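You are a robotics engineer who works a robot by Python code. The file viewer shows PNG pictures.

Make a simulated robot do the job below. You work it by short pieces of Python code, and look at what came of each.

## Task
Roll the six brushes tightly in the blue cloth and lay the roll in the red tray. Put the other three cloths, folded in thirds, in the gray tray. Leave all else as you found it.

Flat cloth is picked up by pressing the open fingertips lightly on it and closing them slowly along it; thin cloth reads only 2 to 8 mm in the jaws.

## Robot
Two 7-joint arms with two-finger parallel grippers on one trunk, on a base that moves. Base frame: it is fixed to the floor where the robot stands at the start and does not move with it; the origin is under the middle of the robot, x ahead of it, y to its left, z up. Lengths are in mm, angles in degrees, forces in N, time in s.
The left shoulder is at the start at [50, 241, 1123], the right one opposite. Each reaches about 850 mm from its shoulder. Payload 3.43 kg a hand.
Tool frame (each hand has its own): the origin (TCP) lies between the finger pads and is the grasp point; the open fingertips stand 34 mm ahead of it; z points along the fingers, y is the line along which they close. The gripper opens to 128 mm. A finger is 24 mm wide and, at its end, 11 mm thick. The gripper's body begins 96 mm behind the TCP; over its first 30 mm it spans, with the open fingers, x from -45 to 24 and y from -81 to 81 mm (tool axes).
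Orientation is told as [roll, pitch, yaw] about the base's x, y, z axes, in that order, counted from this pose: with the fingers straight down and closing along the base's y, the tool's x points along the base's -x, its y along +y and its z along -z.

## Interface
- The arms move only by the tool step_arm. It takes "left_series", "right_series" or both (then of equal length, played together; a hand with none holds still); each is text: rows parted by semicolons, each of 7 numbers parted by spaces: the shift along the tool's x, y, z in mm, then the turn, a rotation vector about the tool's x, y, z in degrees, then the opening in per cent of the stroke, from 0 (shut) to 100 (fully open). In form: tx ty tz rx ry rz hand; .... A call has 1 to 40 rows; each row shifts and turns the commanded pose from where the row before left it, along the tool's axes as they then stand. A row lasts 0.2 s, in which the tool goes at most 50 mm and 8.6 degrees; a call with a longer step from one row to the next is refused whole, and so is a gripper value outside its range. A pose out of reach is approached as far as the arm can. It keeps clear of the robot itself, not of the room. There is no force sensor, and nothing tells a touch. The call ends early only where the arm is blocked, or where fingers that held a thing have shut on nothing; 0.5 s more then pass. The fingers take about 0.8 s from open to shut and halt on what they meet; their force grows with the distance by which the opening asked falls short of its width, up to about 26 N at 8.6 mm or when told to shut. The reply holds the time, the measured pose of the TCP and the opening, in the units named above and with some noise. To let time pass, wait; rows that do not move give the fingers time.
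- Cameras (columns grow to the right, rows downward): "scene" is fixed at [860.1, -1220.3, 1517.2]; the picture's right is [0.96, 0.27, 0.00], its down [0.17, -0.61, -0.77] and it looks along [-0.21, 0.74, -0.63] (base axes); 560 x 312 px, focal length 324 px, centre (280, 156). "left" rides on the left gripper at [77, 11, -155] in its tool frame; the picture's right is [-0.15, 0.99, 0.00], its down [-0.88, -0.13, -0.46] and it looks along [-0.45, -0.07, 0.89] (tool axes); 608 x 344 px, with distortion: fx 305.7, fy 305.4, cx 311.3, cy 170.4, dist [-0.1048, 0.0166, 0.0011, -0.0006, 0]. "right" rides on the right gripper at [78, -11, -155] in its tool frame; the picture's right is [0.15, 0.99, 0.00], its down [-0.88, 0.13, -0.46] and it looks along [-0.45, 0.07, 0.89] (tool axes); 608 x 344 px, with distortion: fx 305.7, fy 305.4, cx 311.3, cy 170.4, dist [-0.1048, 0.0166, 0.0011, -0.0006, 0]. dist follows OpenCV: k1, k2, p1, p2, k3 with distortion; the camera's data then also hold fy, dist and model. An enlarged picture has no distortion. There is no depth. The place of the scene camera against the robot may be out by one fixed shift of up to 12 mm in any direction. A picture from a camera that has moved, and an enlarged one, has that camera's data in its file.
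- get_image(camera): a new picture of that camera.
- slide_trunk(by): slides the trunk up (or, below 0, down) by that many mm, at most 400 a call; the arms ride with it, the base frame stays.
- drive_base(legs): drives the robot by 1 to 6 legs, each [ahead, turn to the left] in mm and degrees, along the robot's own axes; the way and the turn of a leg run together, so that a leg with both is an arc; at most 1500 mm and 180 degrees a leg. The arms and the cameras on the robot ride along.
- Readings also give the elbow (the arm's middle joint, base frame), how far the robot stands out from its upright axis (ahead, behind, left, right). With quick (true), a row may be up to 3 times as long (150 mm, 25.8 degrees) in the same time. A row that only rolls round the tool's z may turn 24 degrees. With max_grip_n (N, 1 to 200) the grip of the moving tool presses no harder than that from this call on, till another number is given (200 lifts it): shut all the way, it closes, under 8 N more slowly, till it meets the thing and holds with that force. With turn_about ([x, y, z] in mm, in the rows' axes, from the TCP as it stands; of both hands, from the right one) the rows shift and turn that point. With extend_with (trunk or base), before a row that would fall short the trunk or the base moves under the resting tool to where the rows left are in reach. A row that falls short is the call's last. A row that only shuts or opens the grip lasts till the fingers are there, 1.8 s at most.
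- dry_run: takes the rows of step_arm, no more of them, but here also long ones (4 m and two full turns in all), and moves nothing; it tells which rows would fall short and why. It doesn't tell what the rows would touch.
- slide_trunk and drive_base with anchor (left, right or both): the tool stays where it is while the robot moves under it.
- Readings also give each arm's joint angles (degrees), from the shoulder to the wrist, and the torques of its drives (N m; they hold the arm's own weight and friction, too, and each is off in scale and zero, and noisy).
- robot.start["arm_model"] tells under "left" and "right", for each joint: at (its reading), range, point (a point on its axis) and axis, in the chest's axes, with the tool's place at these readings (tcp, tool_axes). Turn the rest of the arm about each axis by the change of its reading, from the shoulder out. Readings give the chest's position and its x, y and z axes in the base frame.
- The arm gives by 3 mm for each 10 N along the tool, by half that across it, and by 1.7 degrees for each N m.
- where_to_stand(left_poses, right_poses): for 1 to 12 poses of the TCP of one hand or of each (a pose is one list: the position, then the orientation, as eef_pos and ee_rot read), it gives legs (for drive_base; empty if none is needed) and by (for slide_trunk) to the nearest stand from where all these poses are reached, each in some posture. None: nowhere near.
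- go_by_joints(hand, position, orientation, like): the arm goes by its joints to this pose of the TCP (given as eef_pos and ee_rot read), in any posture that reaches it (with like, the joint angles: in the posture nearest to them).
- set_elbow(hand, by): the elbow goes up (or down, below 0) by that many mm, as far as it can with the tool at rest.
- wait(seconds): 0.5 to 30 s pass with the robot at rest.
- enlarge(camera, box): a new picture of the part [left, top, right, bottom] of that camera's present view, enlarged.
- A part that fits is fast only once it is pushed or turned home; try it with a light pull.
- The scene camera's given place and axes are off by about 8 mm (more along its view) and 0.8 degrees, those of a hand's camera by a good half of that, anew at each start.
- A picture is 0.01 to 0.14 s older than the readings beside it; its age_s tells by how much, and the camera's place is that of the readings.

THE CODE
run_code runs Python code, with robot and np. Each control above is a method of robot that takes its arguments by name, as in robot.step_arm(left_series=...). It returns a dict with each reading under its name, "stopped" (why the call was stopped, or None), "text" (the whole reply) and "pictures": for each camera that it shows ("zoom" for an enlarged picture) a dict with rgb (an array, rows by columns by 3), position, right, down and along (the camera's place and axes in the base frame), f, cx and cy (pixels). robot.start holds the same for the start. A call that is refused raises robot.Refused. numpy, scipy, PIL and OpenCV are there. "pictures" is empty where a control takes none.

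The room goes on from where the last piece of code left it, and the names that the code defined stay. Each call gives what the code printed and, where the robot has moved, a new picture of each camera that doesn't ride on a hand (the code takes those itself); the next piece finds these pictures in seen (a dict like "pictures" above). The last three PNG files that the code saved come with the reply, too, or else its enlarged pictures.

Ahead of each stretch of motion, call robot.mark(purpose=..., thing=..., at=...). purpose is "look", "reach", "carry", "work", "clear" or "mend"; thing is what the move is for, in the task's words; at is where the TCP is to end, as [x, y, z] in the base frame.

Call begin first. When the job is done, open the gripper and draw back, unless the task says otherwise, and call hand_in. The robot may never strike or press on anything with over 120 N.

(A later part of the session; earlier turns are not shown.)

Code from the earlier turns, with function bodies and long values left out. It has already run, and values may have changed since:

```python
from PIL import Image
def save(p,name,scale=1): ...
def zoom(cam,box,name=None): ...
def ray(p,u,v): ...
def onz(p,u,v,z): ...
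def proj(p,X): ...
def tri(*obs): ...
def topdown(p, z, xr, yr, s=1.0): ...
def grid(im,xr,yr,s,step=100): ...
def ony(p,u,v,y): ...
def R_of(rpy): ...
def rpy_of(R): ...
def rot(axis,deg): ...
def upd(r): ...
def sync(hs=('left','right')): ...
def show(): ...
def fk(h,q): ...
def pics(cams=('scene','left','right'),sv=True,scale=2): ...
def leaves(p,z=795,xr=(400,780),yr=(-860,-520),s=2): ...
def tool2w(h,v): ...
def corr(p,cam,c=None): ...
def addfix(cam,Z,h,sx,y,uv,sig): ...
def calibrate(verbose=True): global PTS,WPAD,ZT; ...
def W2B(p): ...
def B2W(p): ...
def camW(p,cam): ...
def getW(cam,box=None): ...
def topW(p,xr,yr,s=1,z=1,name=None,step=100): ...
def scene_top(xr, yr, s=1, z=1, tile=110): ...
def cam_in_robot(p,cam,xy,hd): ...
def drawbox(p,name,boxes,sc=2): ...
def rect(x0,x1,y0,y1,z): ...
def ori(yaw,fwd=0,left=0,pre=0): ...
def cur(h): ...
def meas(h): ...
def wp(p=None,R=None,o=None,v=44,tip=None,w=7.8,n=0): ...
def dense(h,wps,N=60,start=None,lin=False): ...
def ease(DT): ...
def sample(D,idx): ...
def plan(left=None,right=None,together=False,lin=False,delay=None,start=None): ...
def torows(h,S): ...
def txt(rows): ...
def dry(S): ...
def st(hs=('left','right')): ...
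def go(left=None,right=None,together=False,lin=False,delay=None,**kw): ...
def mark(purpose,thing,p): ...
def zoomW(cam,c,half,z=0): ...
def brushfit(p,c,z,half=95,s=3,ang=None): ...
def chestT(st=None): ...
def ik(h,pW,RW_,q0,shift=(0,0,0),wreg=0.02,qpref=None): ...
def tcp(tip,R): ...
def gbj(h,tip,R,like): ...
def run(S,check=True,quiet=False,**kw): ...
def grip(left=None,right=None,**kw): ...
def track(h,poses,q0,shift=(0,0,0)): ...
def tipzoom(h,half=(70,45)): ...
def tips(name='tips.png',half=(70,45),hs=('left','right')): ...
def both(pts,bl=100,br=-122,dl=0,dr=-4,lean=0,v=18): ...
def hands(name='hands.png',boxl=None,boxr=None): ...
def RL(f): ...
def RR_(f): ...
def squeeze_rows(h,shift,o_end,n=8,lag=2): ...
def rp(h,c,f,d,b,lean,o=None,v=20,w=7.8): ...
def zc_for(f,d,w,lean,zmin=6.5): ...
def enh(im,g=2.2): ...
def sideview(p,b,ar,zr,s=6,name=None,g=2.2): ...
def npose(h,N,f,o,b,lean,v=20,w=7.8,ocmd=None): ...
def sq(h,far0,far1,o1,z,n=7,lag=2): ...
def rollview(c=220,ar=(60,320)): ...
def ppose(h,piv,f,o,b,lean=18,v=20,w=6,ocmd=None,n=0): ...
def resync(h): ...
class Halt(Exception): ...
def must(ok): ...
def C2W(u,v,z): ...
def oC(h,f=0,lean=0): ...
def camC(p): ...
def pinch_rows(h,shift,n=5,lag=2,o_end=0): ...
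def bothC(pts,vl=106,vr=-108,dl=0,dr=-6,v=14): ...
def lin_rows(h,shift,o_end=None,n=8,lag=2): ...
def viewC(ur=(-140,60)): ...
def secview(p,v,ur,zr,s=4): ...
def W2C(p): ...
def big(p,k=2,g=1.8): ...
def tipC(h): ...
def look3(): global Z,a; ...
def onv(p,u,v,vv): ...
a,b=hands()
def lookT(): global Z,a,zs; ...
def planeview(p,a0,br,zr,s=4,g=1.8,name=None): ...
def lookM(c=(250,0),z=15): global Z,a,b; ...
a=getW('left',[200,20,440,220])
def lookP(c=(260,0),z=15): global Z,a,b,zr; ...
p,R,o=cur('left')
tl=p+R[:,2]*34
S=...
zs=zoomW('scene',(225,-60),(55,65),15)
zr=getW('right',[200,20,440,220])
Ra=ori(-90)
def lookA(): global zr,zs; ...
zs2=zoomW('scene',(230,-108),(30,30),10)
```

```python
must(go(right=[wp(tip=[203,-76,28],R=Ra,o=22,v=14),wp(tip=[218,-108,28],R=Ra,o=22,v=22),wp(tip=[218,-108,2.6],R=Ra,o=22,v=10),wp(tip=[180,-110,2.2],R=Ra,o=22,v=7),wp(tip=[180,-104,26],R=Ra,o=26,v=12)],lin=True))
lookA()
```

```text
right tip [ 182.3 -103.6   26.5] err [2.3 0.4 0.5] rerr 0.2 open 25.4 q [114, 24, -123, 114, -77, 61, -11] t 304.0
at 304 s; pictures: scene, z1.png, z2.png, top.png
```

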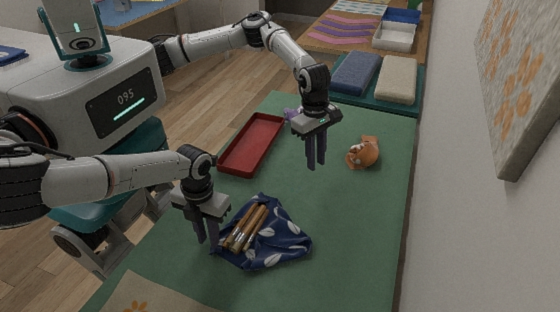

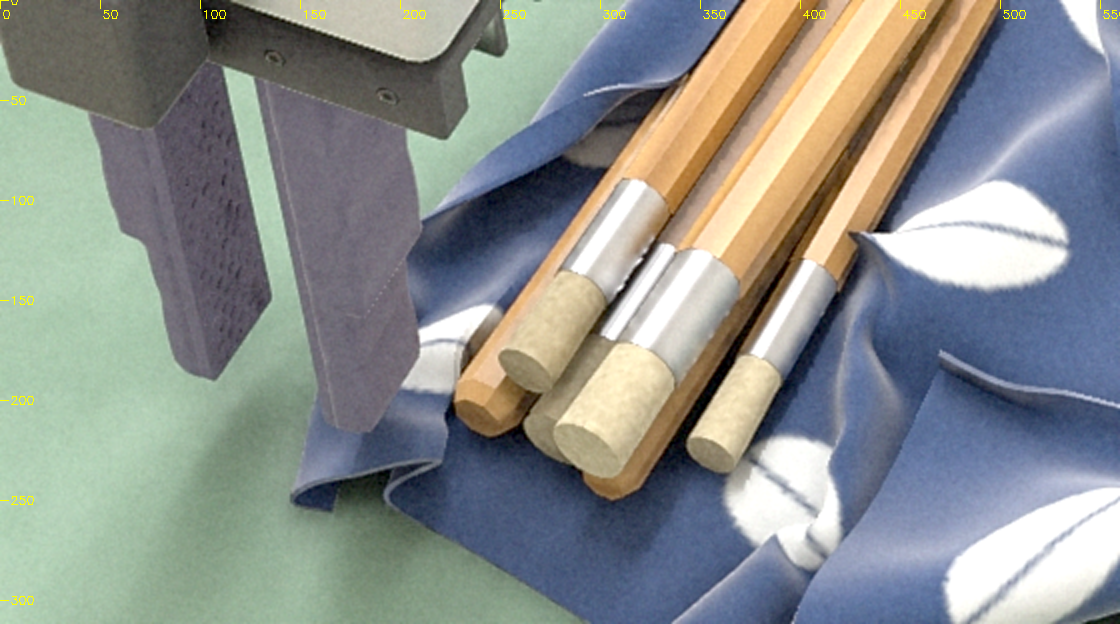

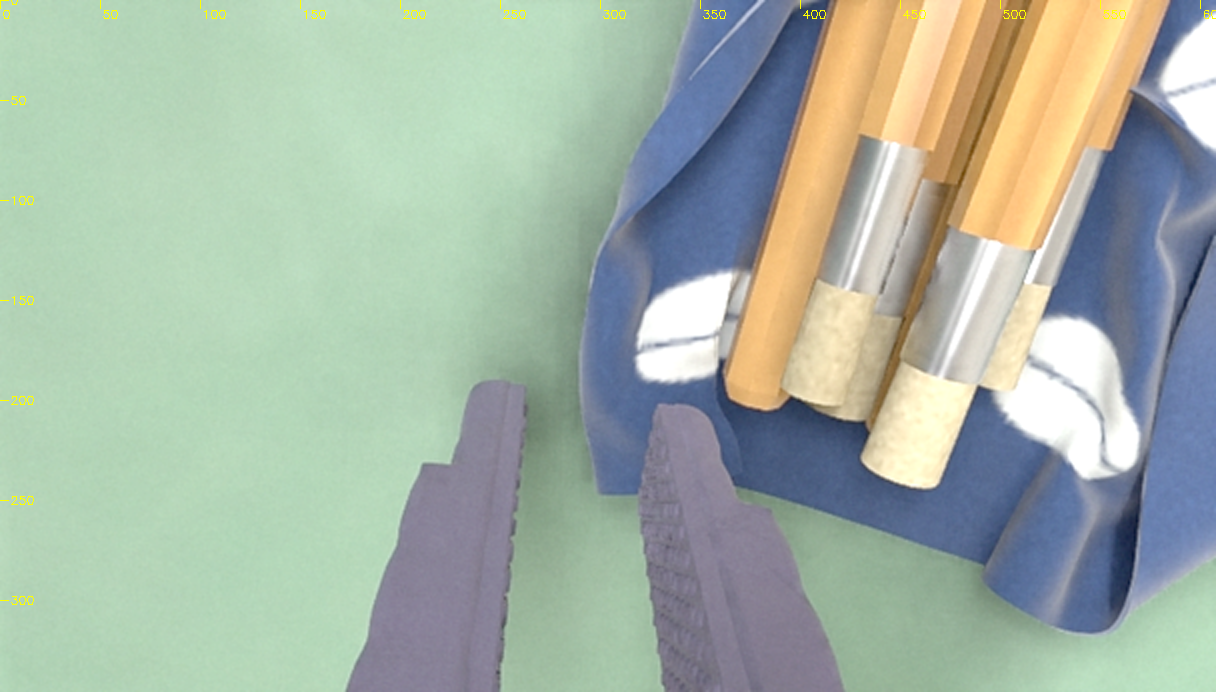

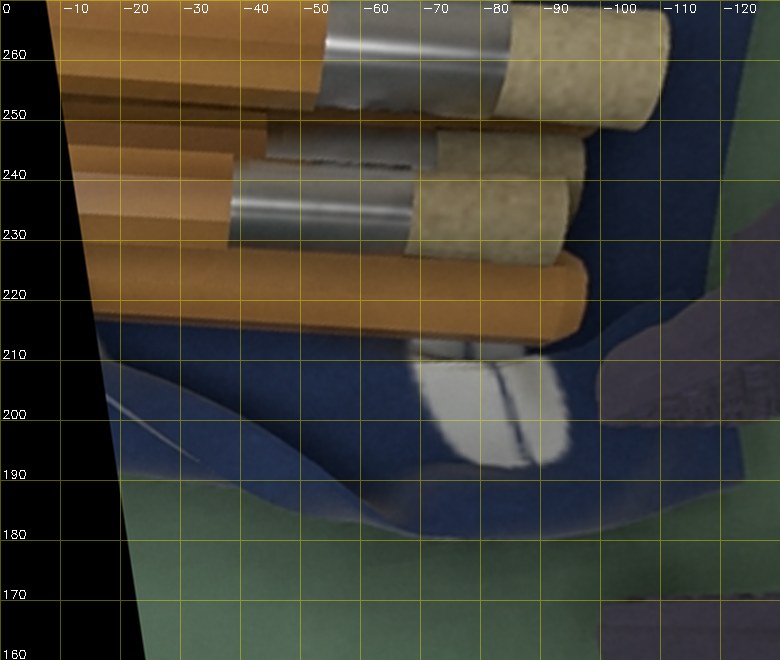

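```python
mark('mend','inner flap of the blue cloth',tcp([186.5,-82,2],Ra))
must(go(right=[wp(tip=[185.5,-82,18],R=Ra,o=20,v=16),wp(tip=[186,-82,2.0],R=Ra,o=20,v=8)],quiet=True))
must(run({'right':pinch_rows('right',[7,0,0],n=4)},check=False))
lookA()
```

```text
right tip [195.4 -81.    4.8] err [2.3 1.1 2.8] rerr 0.2 open 2.6 q [110, 19, -123, 108, -78, 60, -10] t 307.4
at 308 s; pictures: scene, z1.png, z2.png, top.png
```

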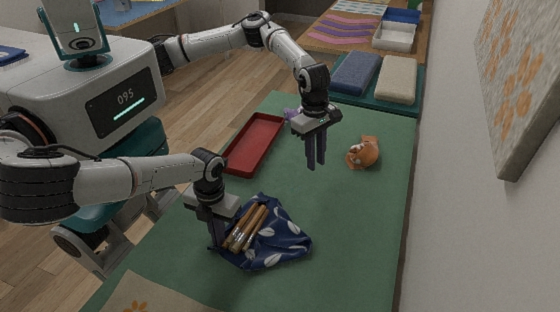

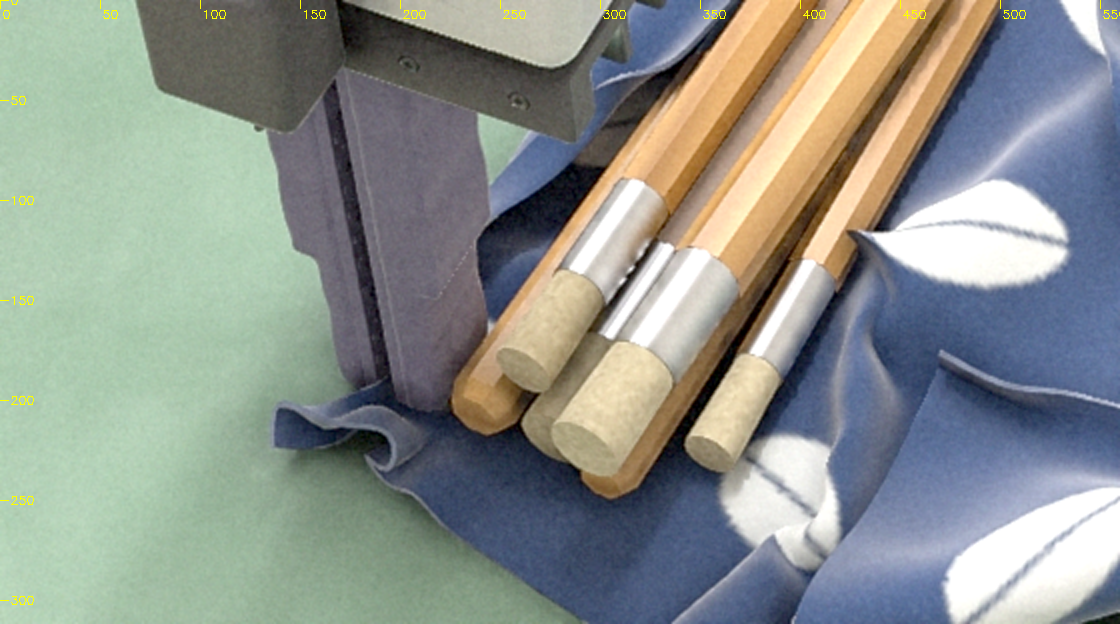

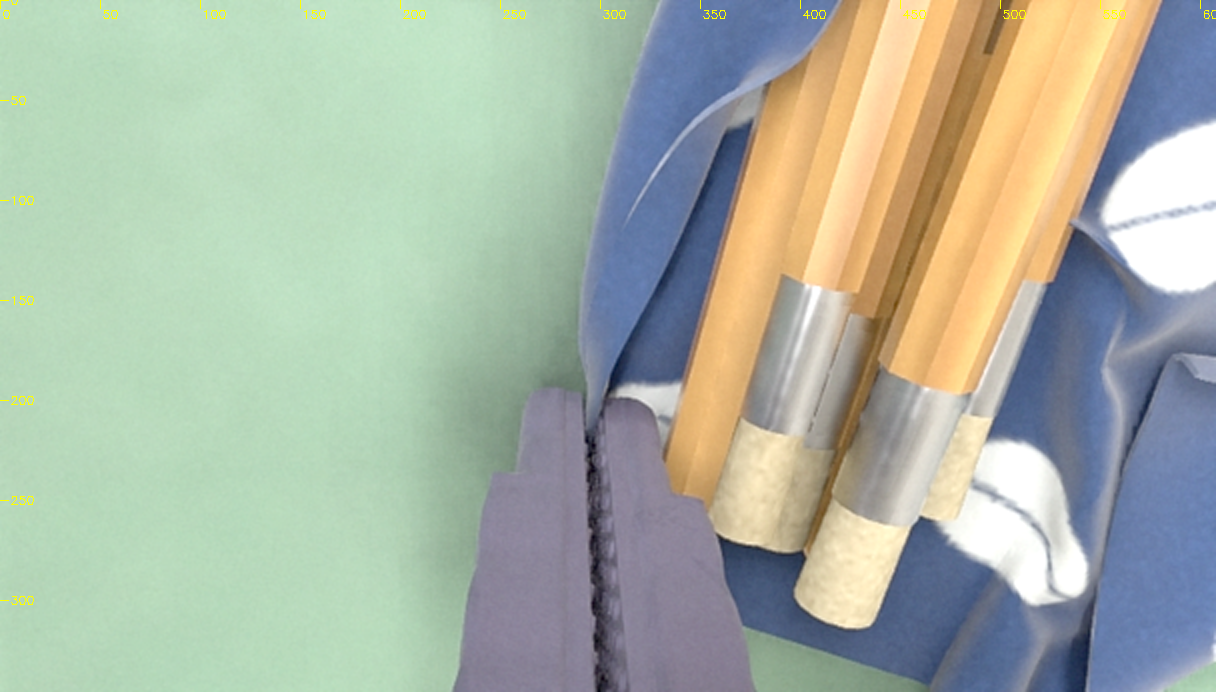

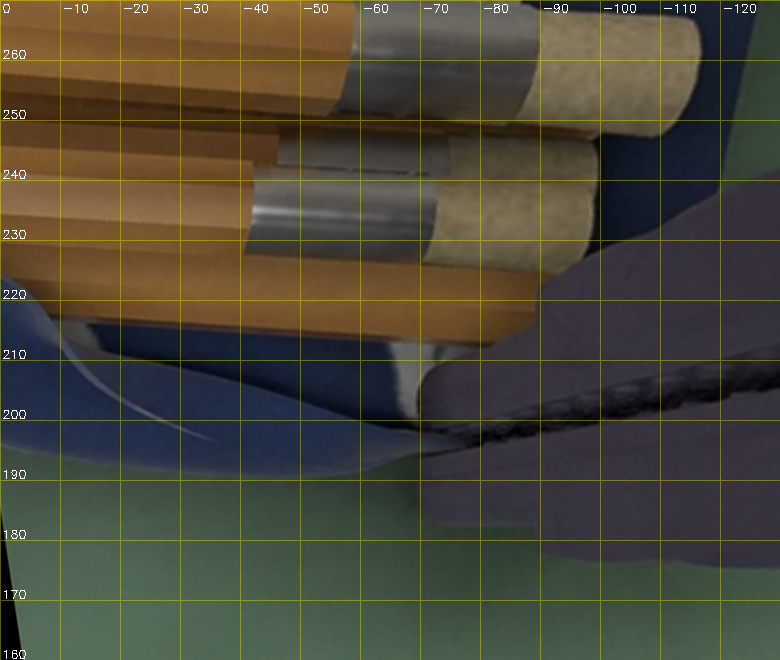

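```python
S=plan(right=[wp(tip=[196,-82,22],R=ori(-90,fwd=-5),o=0,v=9),wp(tip=[210,-83,38],R=ori(-90,fwd=-18),o=0,v=9,w=5),wp(tip=[232,-84,41],R=ori(-90,fwd=-30),o=0,v=8,w=5)])
must(run(S));lookA()
```

```text
right tip [234.5 -83.8  41.1] err [2.6 0.2 0.1] rerr 0.2 open 2.6 q [96, 9, -114, 59, -51, 95, -46] t 310.0
at 311 s; pictures: scene, z1.png, z2.png, top.png
```

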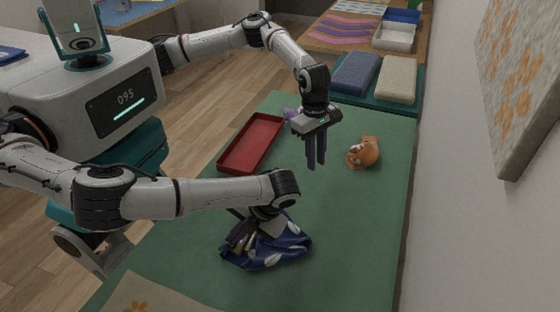

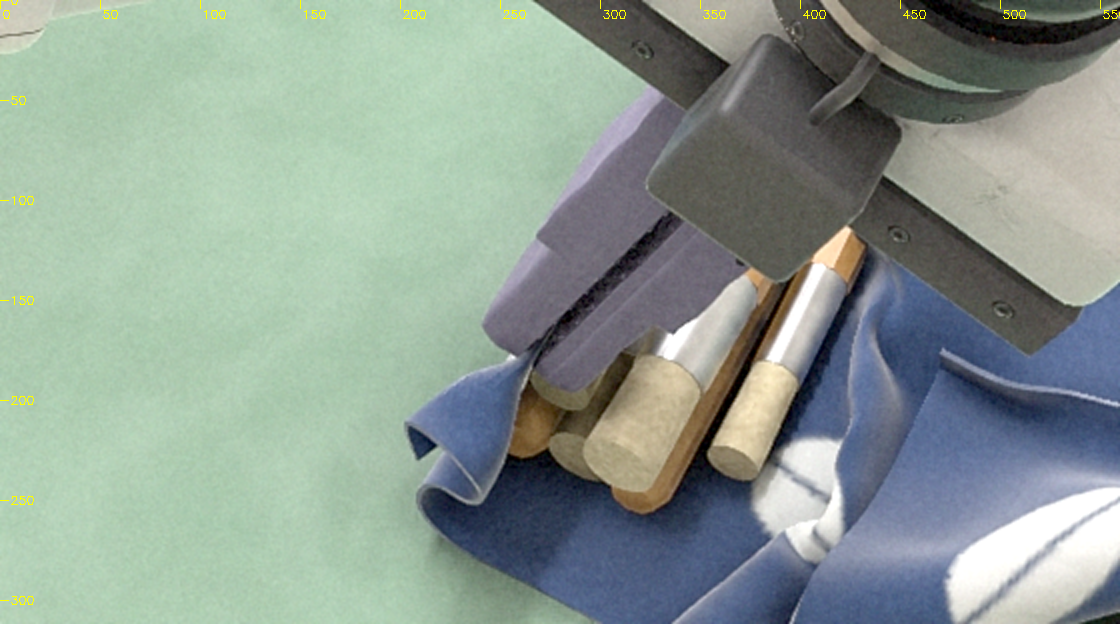

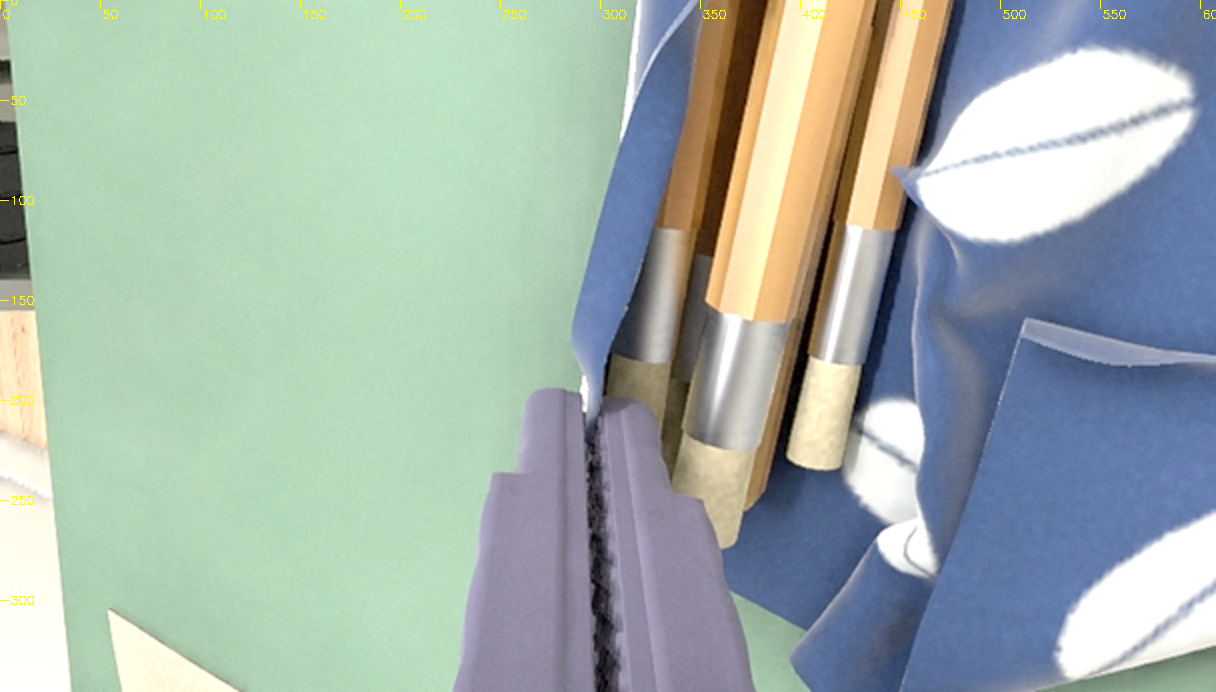

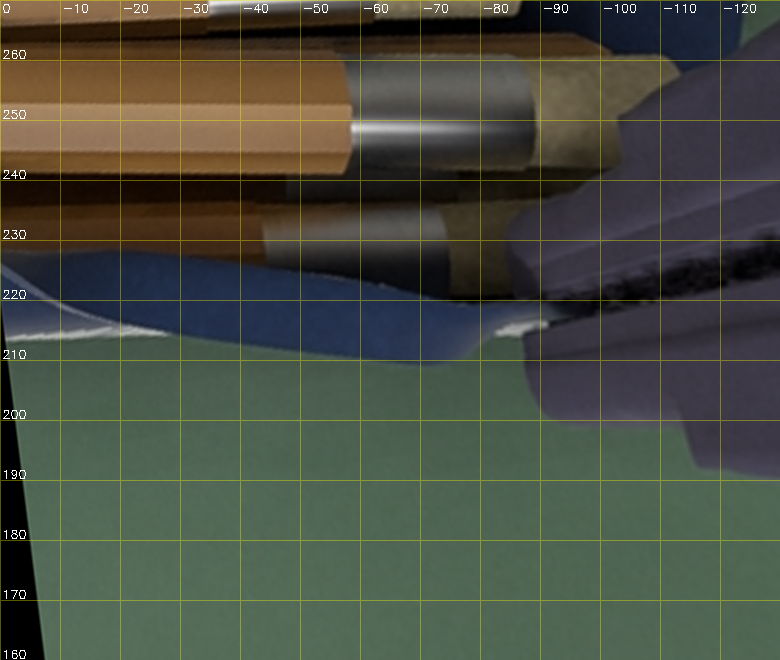

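```python
p,R,o=cur('right');tr=p+R[:,2]*34
mark('reach','corner of the blue cloth',tcp([322,-40,10],ori(-180)))
S=plan(right=[wp(tip=tr+[1,0,0.5],R=R,o=12,n=3),wp(tip=tr-R[:,2]*28,R=R,o=16,v=14),wp(tip=[300,-50,80],R=ori(-165,fwd=0),o=26,v=30)])
print(len(S['right']))
must(run(S))
def lookB(c=(310,0),half=(130,135),ar=(180,460)):
    global zs,a,b
    a,b=hands()
    zs=zoomW('scene',c,half,12);Image.fromarray(big(zs,2,1.8)).save('z1.png')
    A=topW(b,ar,(-140,140),3,8,step=20);Bq=topW(zs,ar,(-140,140),3,8,step=20);Image.fromarray(enh(np.hstack([A,Bq]),1.6)).save('top.png')
lookB()
```

```text
17
right tip [301.3 -49.7  80.4] err [1.3 0.3 0.4] rerr 0.2 open 26.1 q [118, 6, -128, 79, -53, 66, 39] t 315.1
at 315 s; pictures: scene, hands.png, z1.png, top.png
```

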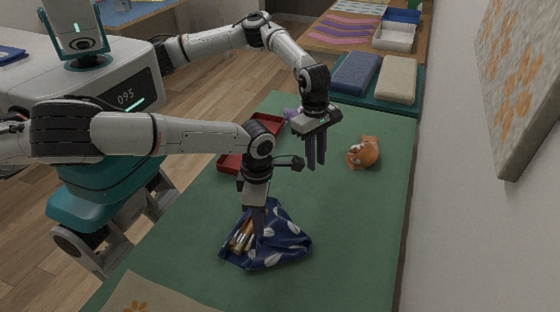

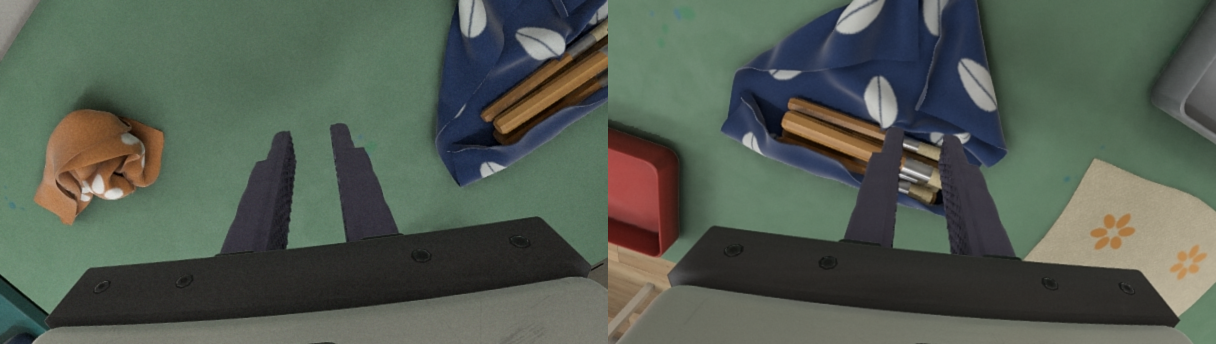

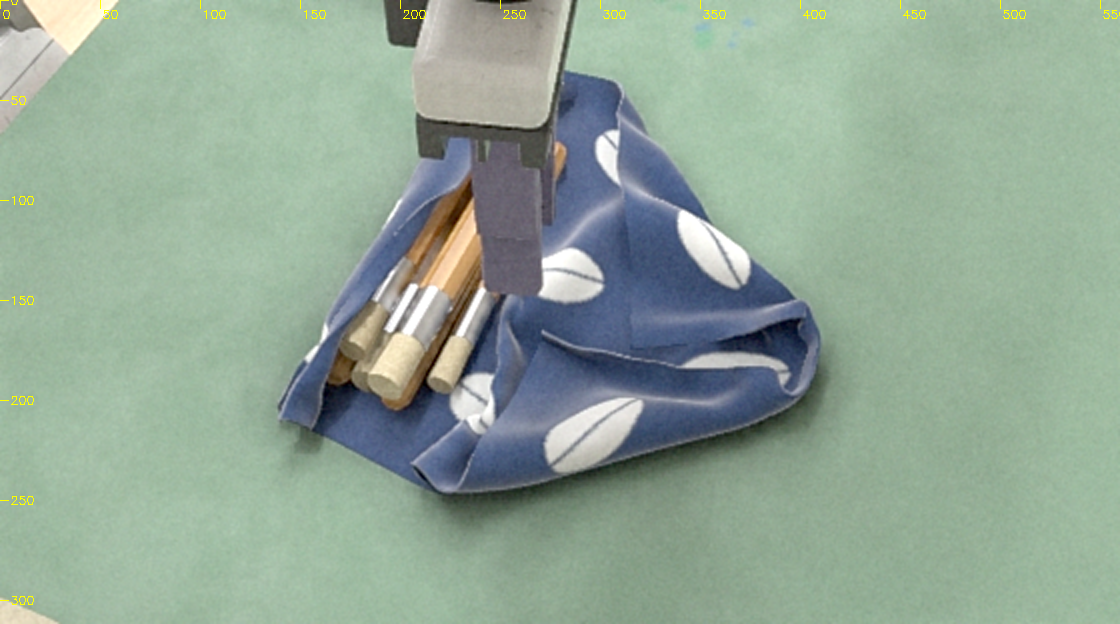

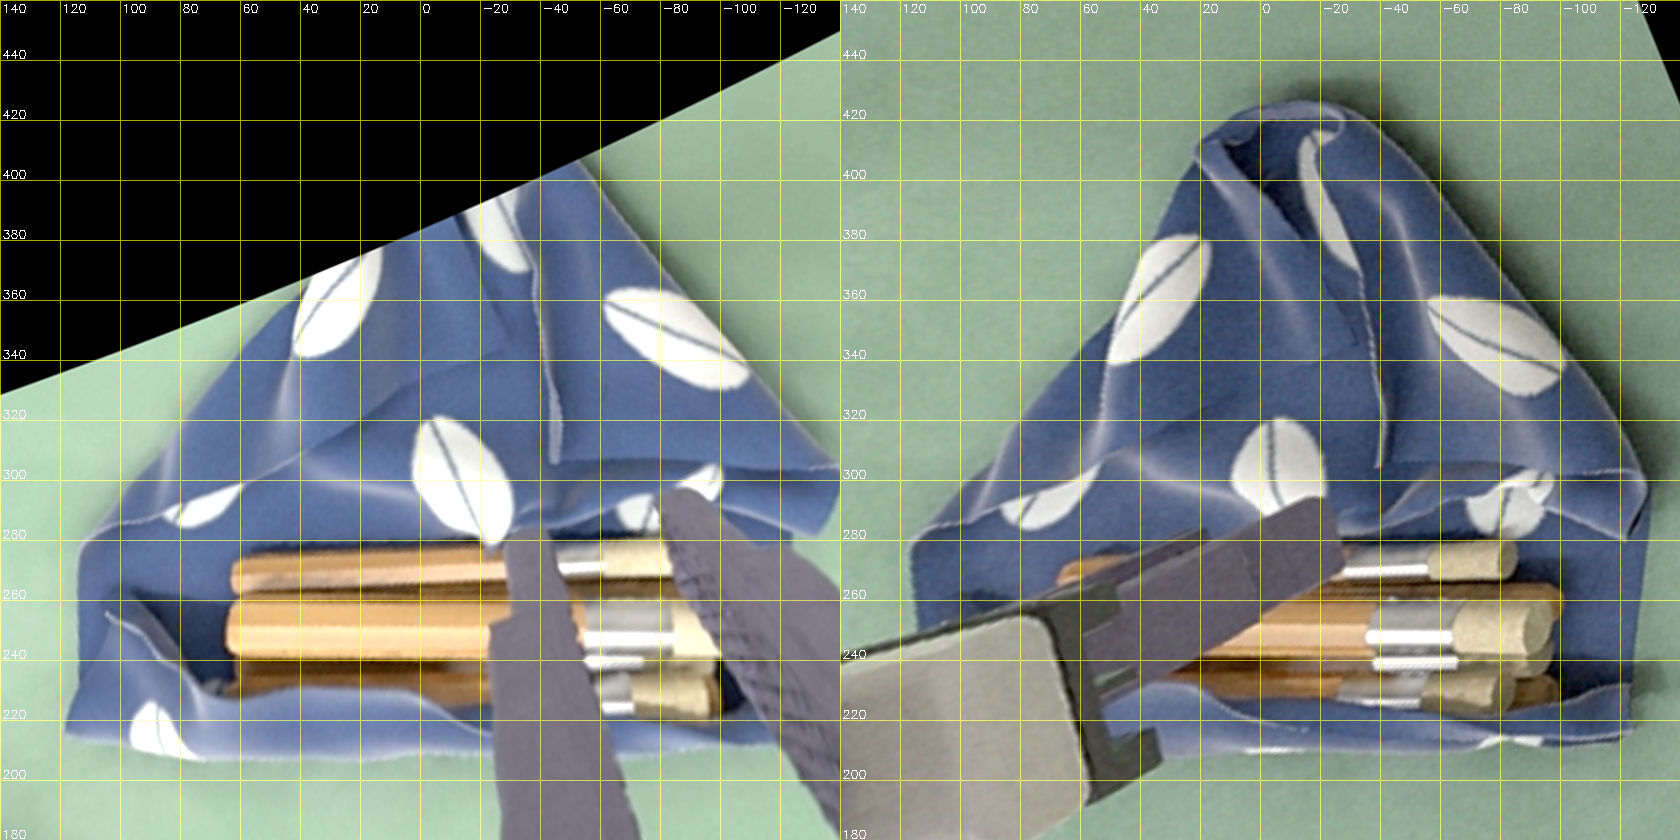

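```python
zr=zoomW('right',(325,-35),(45,55),12);Image.fromarray(big(zr,2,2.0)).save('z2.png')
zs=zoomW('scene',(325,-35),(55,55),12);Image.fromarray(big(zs,2,2.0)).save('z1.png')
```

```text
at 315 s; pictures: z2.png, z1.png
```

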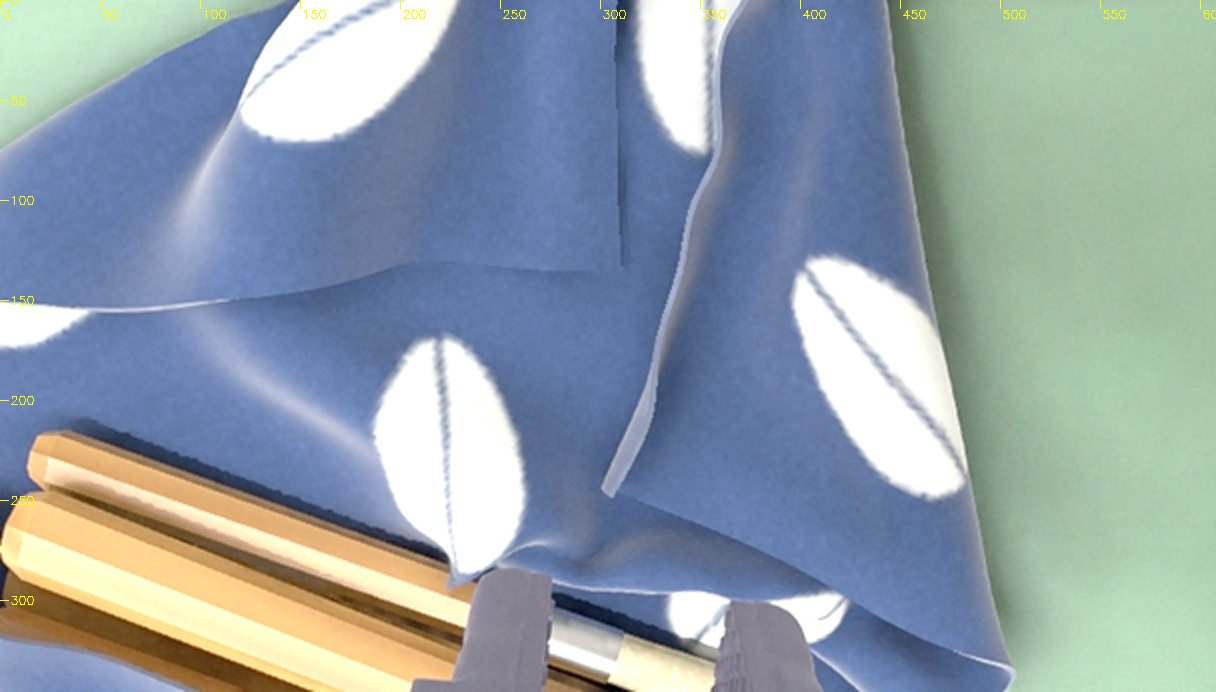

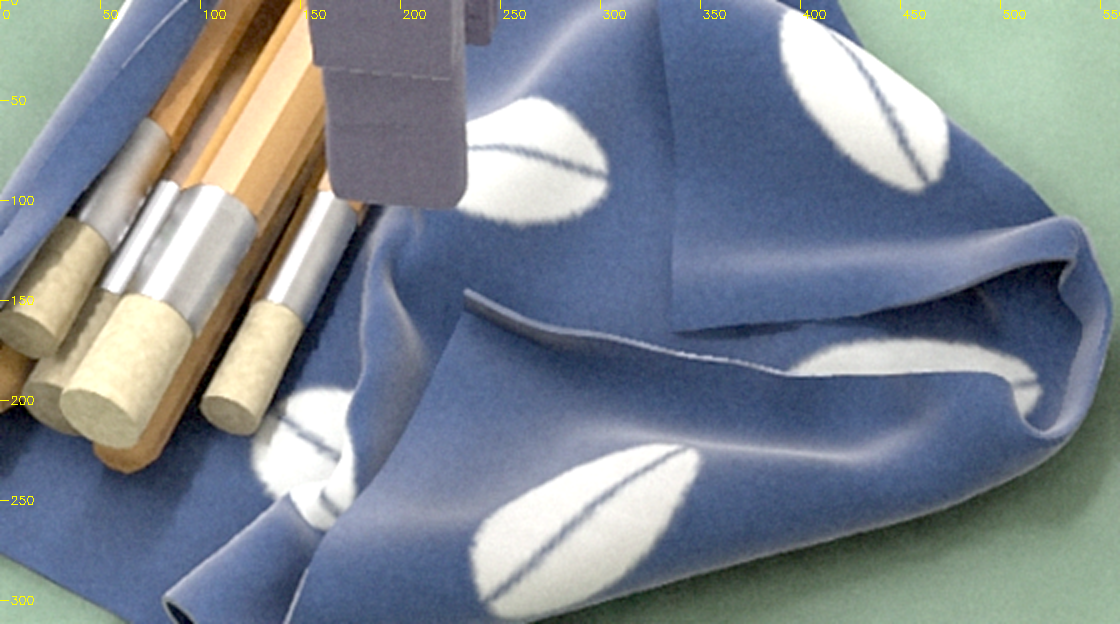

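```python
print('corner',tri((zr,306,247),(zs,234,147)))
print('kink',tri((zr,327,200),(zs,275,166)))
print('leaf tip',tri((zr,402,135),(zs,347,226)))
print('left corner',tri((zr,311,134),(zs,337,166)))
print('base leaf',tri((zr,219,169),(zs,303,87)))
```

```text
corner (array([308.1, -45.4,  16.4]), [0.3, 0.3])
kink (array([326.5, -45.8,  13.9]), [0.6, 0.6])
leaf tip (array([360.6, -60.9,  14.9]), [1.0, 1.0])
left corner (array([345.8, -31.1,   5.2]), [0.2, 0.2])
base leaf (array([320.4,  -3.9,   9. ]), [0.1, 0.1])
at 315 s; pictures: none, as the robot has not moved
```

```python
Rb=ori(-180)
must(go(right=[wp(tip=[320.5,-55,30],R=Rb,o=26,v=26),wp(tip=[321,-55,6.2],R=Rb,o=26,v=10)]))
must(run({'right':pinch_rows('right',[0,-7,0])},check=False))
zr=getW('right',[200,20,440,220]);Image.fromarray(big(zr,2,2.0)).save('z2.png')
zs=zoomW('scene',(325,-35),(55,55),12);Image.fromarray(big(zs,2,2.0)).save('z1.png')
```

```text
right tip [322.6 -54.6   6.3] err [1.7 0.4 0.1] rerr 0.2 open 26.1 q [106, 6, -127, 72, -61, 64, 54] t 316.6
right tip [322.5 -61.5   6.9] err [1.7 0.5 0.7] rerr 0.3 open 2.6 q [106, 7, -128, 73, -61, 63, 53] t 318.6
at 319 s; pictures: scene, z2.png, z1.png
```

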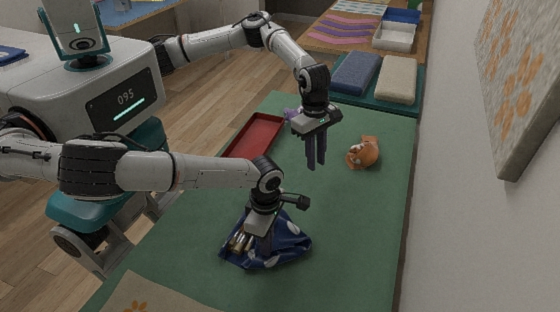

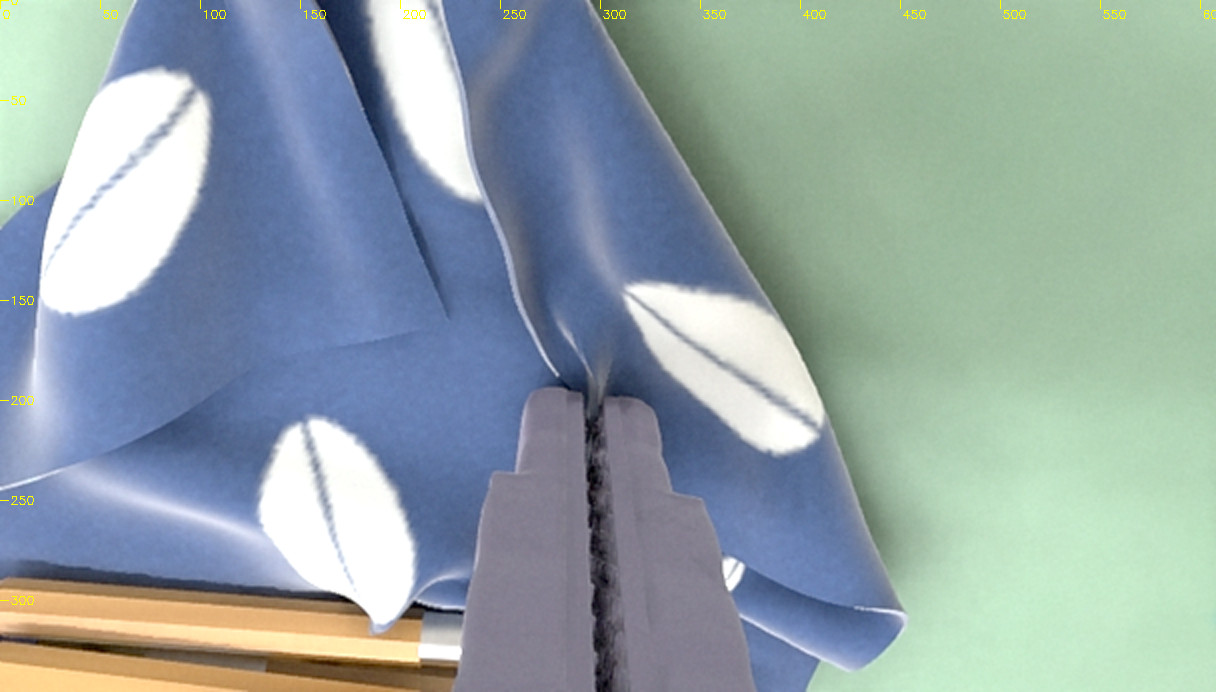

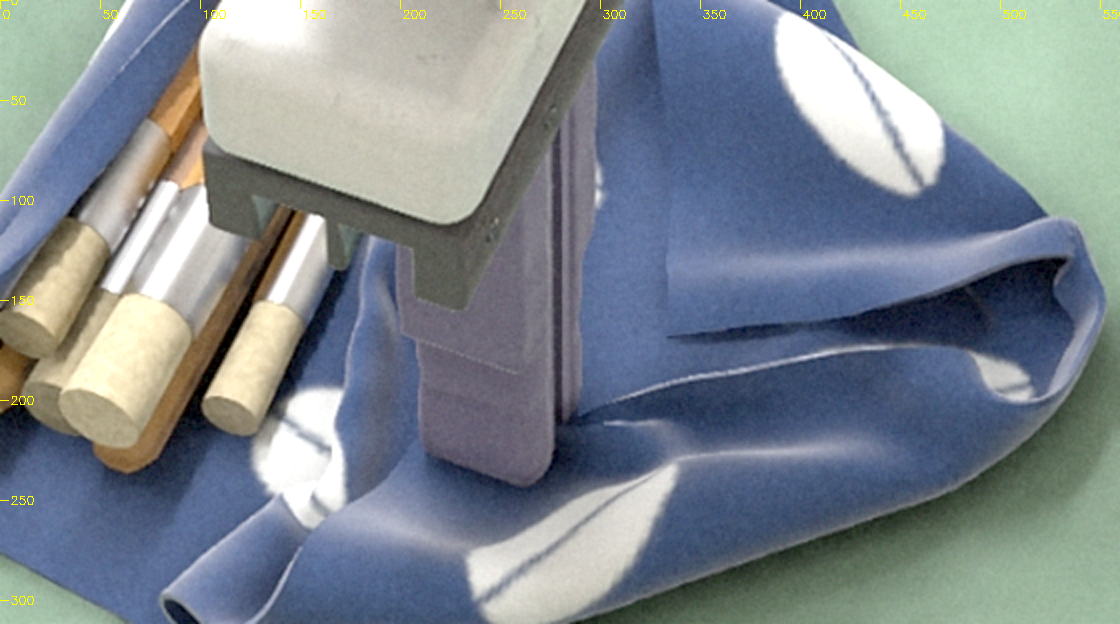

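```python
Rc=ori(-90,fwd=4,left=33)
mark('mend','corner of the blue cloth',tcp([410,-112,24],Rc))
S=plan(right=[wp(tip=[328,-66,30],R=ori(-172),o=0,v=12),wp(tip=[366,-90,50],R=ori(-135,left=12),o=0,v=14),wp(tip=[398,-108,38],R=ori(-100,fwd=3,left=26),o=0,v=12),wp(tip=[410,-112,24],R=Rc,o=0,v=10)],
       left=[wp(tip=[350,70,80],R=ori(200),o=26,v=12)])
print(len(S['right']),dry(S))
must(run(S))
def lookB(c=(330,0),half=(140,135),ar=(180,460),cam='left'):
    global zs,a,b
    a,b=hands()
    zs=zoomW('scene',c,half,12);Image.fromarray(big(zs,2,1.8)).save('z1.png')
    A=topW(a,ar,(-140,140),3,6,step=20);Bq=topW(b,ar,(-140,140),3,6,step=20);Image.fromarray(enh(np.hstack([A,Bq]),1.6)).save('top.png')
lookB()
```

```text
16 every row is in reach
left tip [349.2  70.1  78. ] err [-0.6 -0.1 -2. ] rerr 0.4 open 25.4 q [104, 13, -111, 68, -70, 80, 70] t 322.3
right tip [ 411.4 -111.6   24.2] err [1.3 0.3 0.2] rerr 0.3 open 2.6 q [86, 29, -98, 58, -57, 62, -73] t 322.3
at 322 s; pictures: scene, hands.png, z1.png, top.png
```

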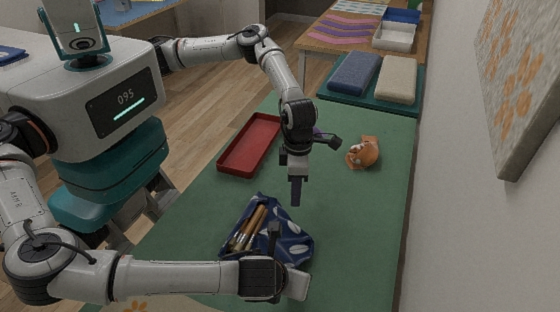

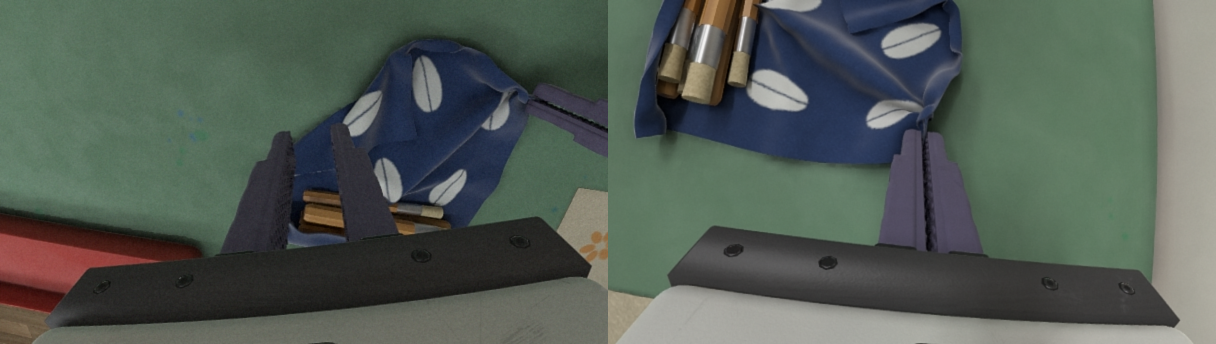

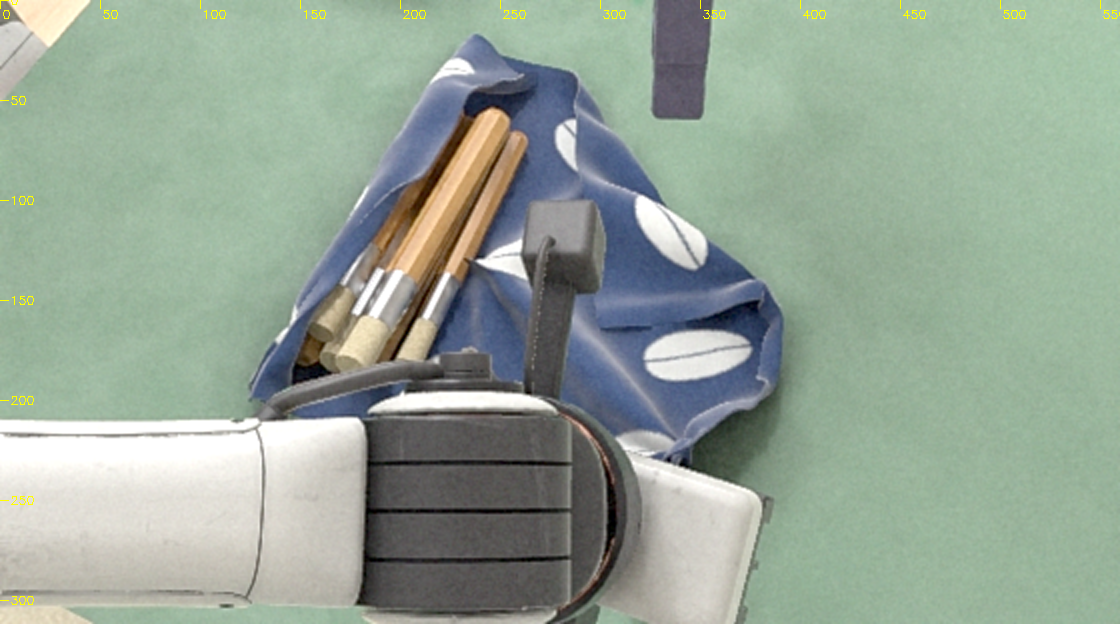

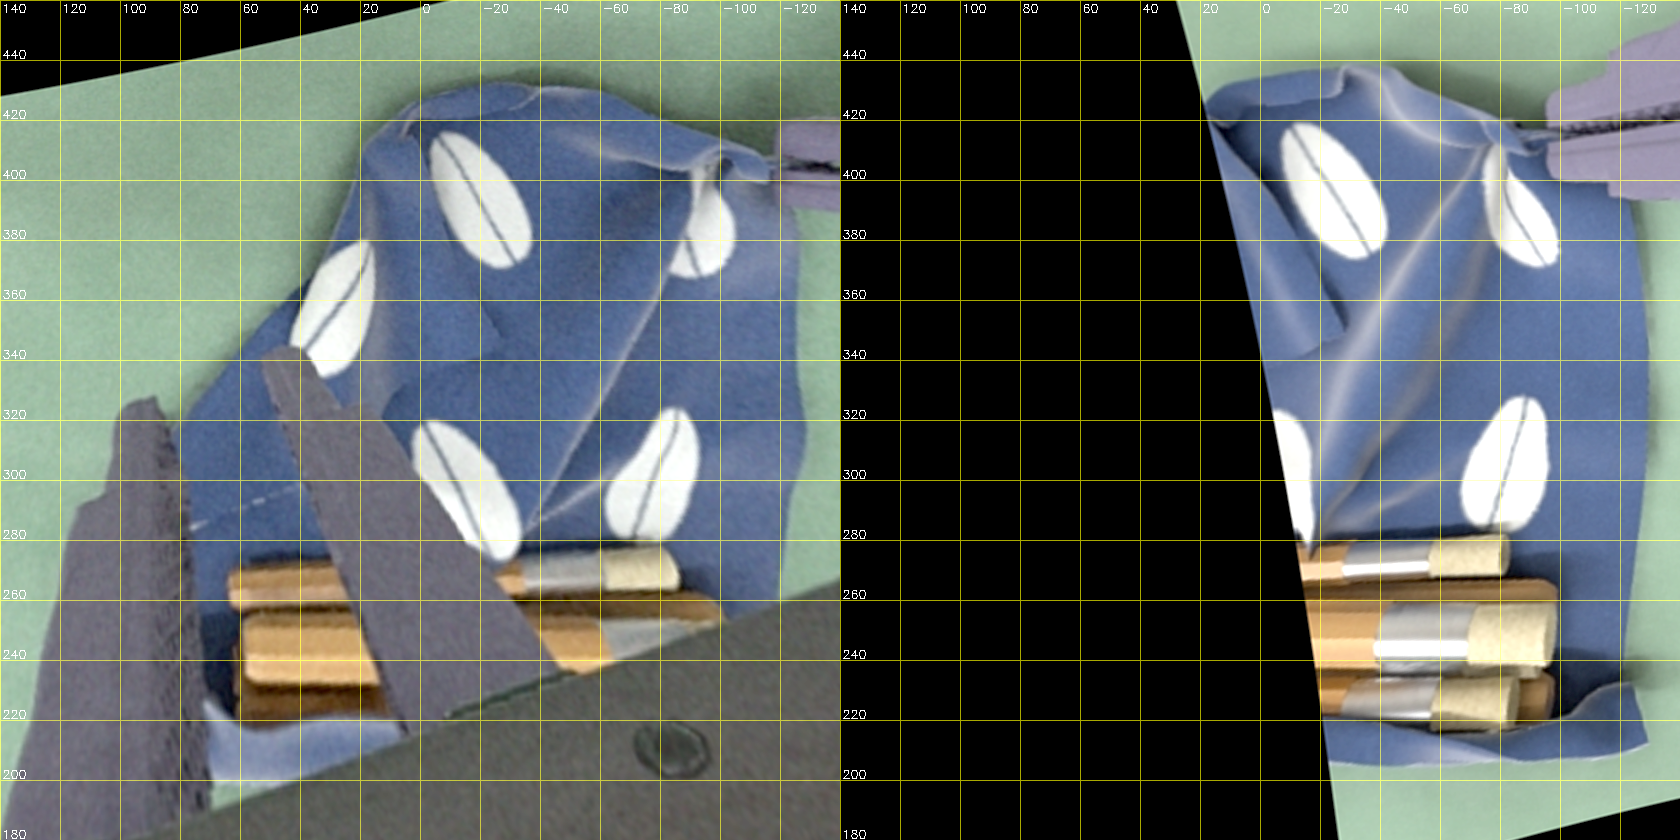

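```python
Rl=ori(180,left=3.5,pre=28.6); nn=np.array([0.479,-0.878,0])
tl=np.array([355,-10.5,6.6])
mark('reach','corner of the blue cloth',tcp(tl,Rl))
S=plan(left=[wp(tip=tl+[0,6,30],R=Rl,o=26,v=34),wp(tip=tl,R=Rl,o=26,v=8)])
must(run(S))
zl=getW('left',[200,20,440,220]);Image.fromarray(big(zl,2,2.0)).save('z2.png');topW(zl,(300,410),(-60,50),6,5,name='top.png',step=10);
```

```text
left tip [353.8 -10.7   5.2] err [-1.2 -0.4 -1.4] rerr 0.3 open 25.4 q [94, -6, -113, 45, -71, 80, 77] t 324.2
at 324 s; pictures: scene, z2.png, top.png
```

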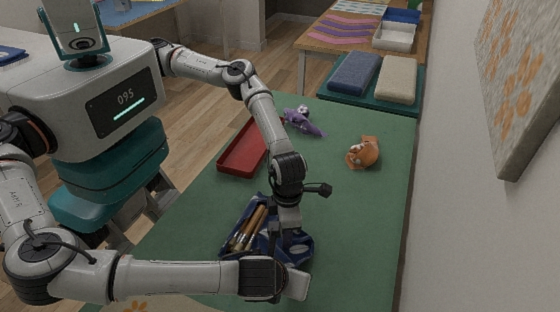

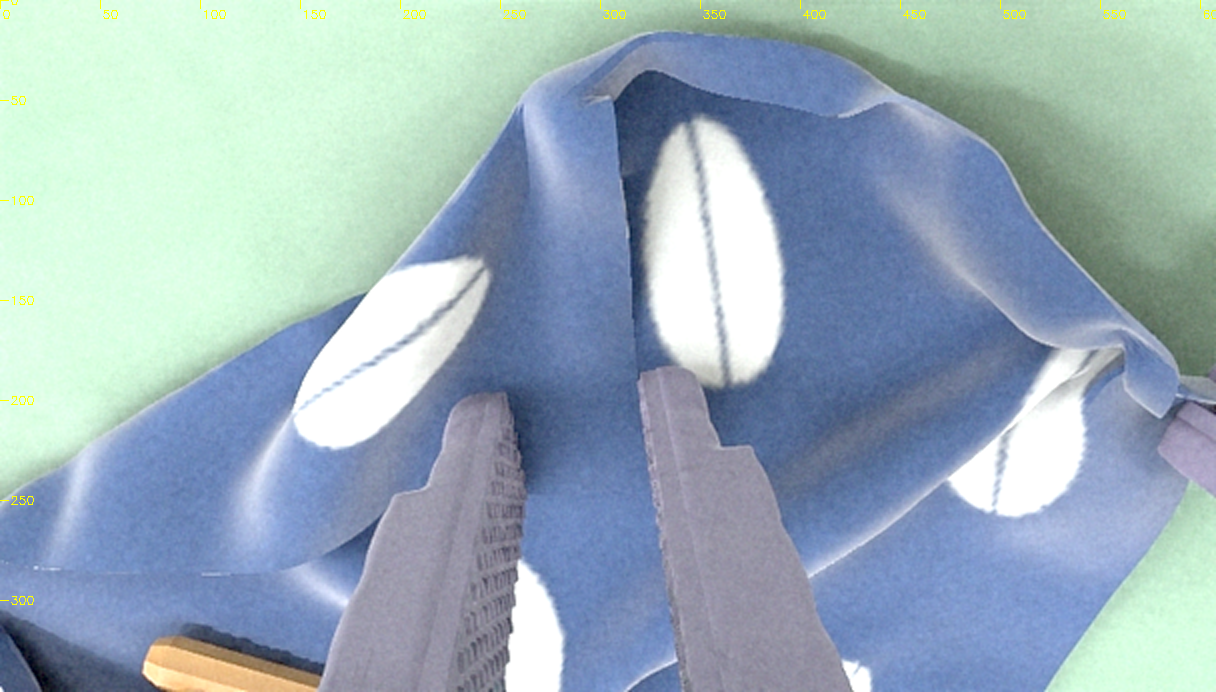

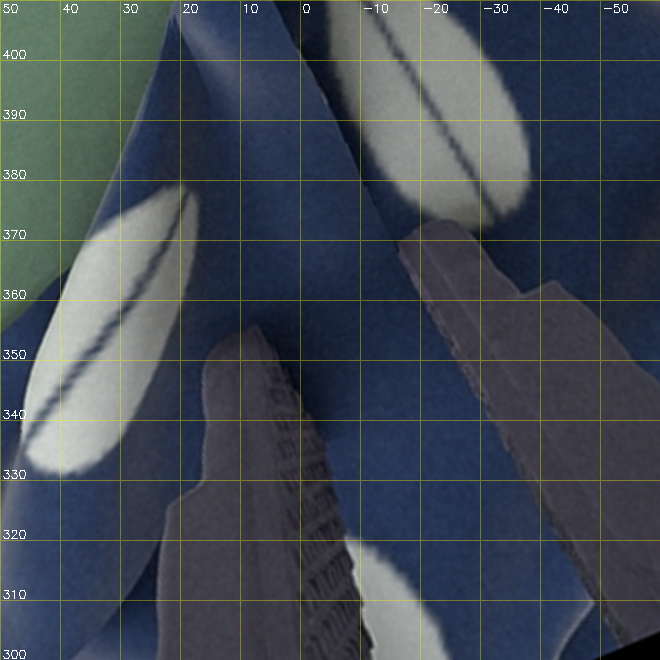

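```python
must(run({'left':pinch_rows('left',-nn*9)},check=False))
p,R,o=cur('left');tl=p+R[:,2]*34
must(go(left=[wp(tip=tl+[2,6,26],R=R,o=0,v=9)]))
zl=getW('left',[200,20,440,220]);Image.fromarray(big(zl,2,2.0)).save('z2.png');_=hands()
zs=zoomW('scene',(340,20),(90,90),12);Image.fromarray(big(zs,2,1.8)).save('z1.png')
```

```text
left tip [350.   -2.6   5.3] err [-0.7 -0.2 -1.3] rerr 0.3 open 0.0 q [94, -4, -113, 49, -72, 79, 79] t 326.4
left tip [351.5   3.   31.3] err [-1.2 -0.6 -1.3] rerr 0.2 open 0.0 q [97, -3, -112, 51, -71, 81, 79] t 327.5
at 328 s; pictures: scene, z2.png, hands.png, z1.png
```

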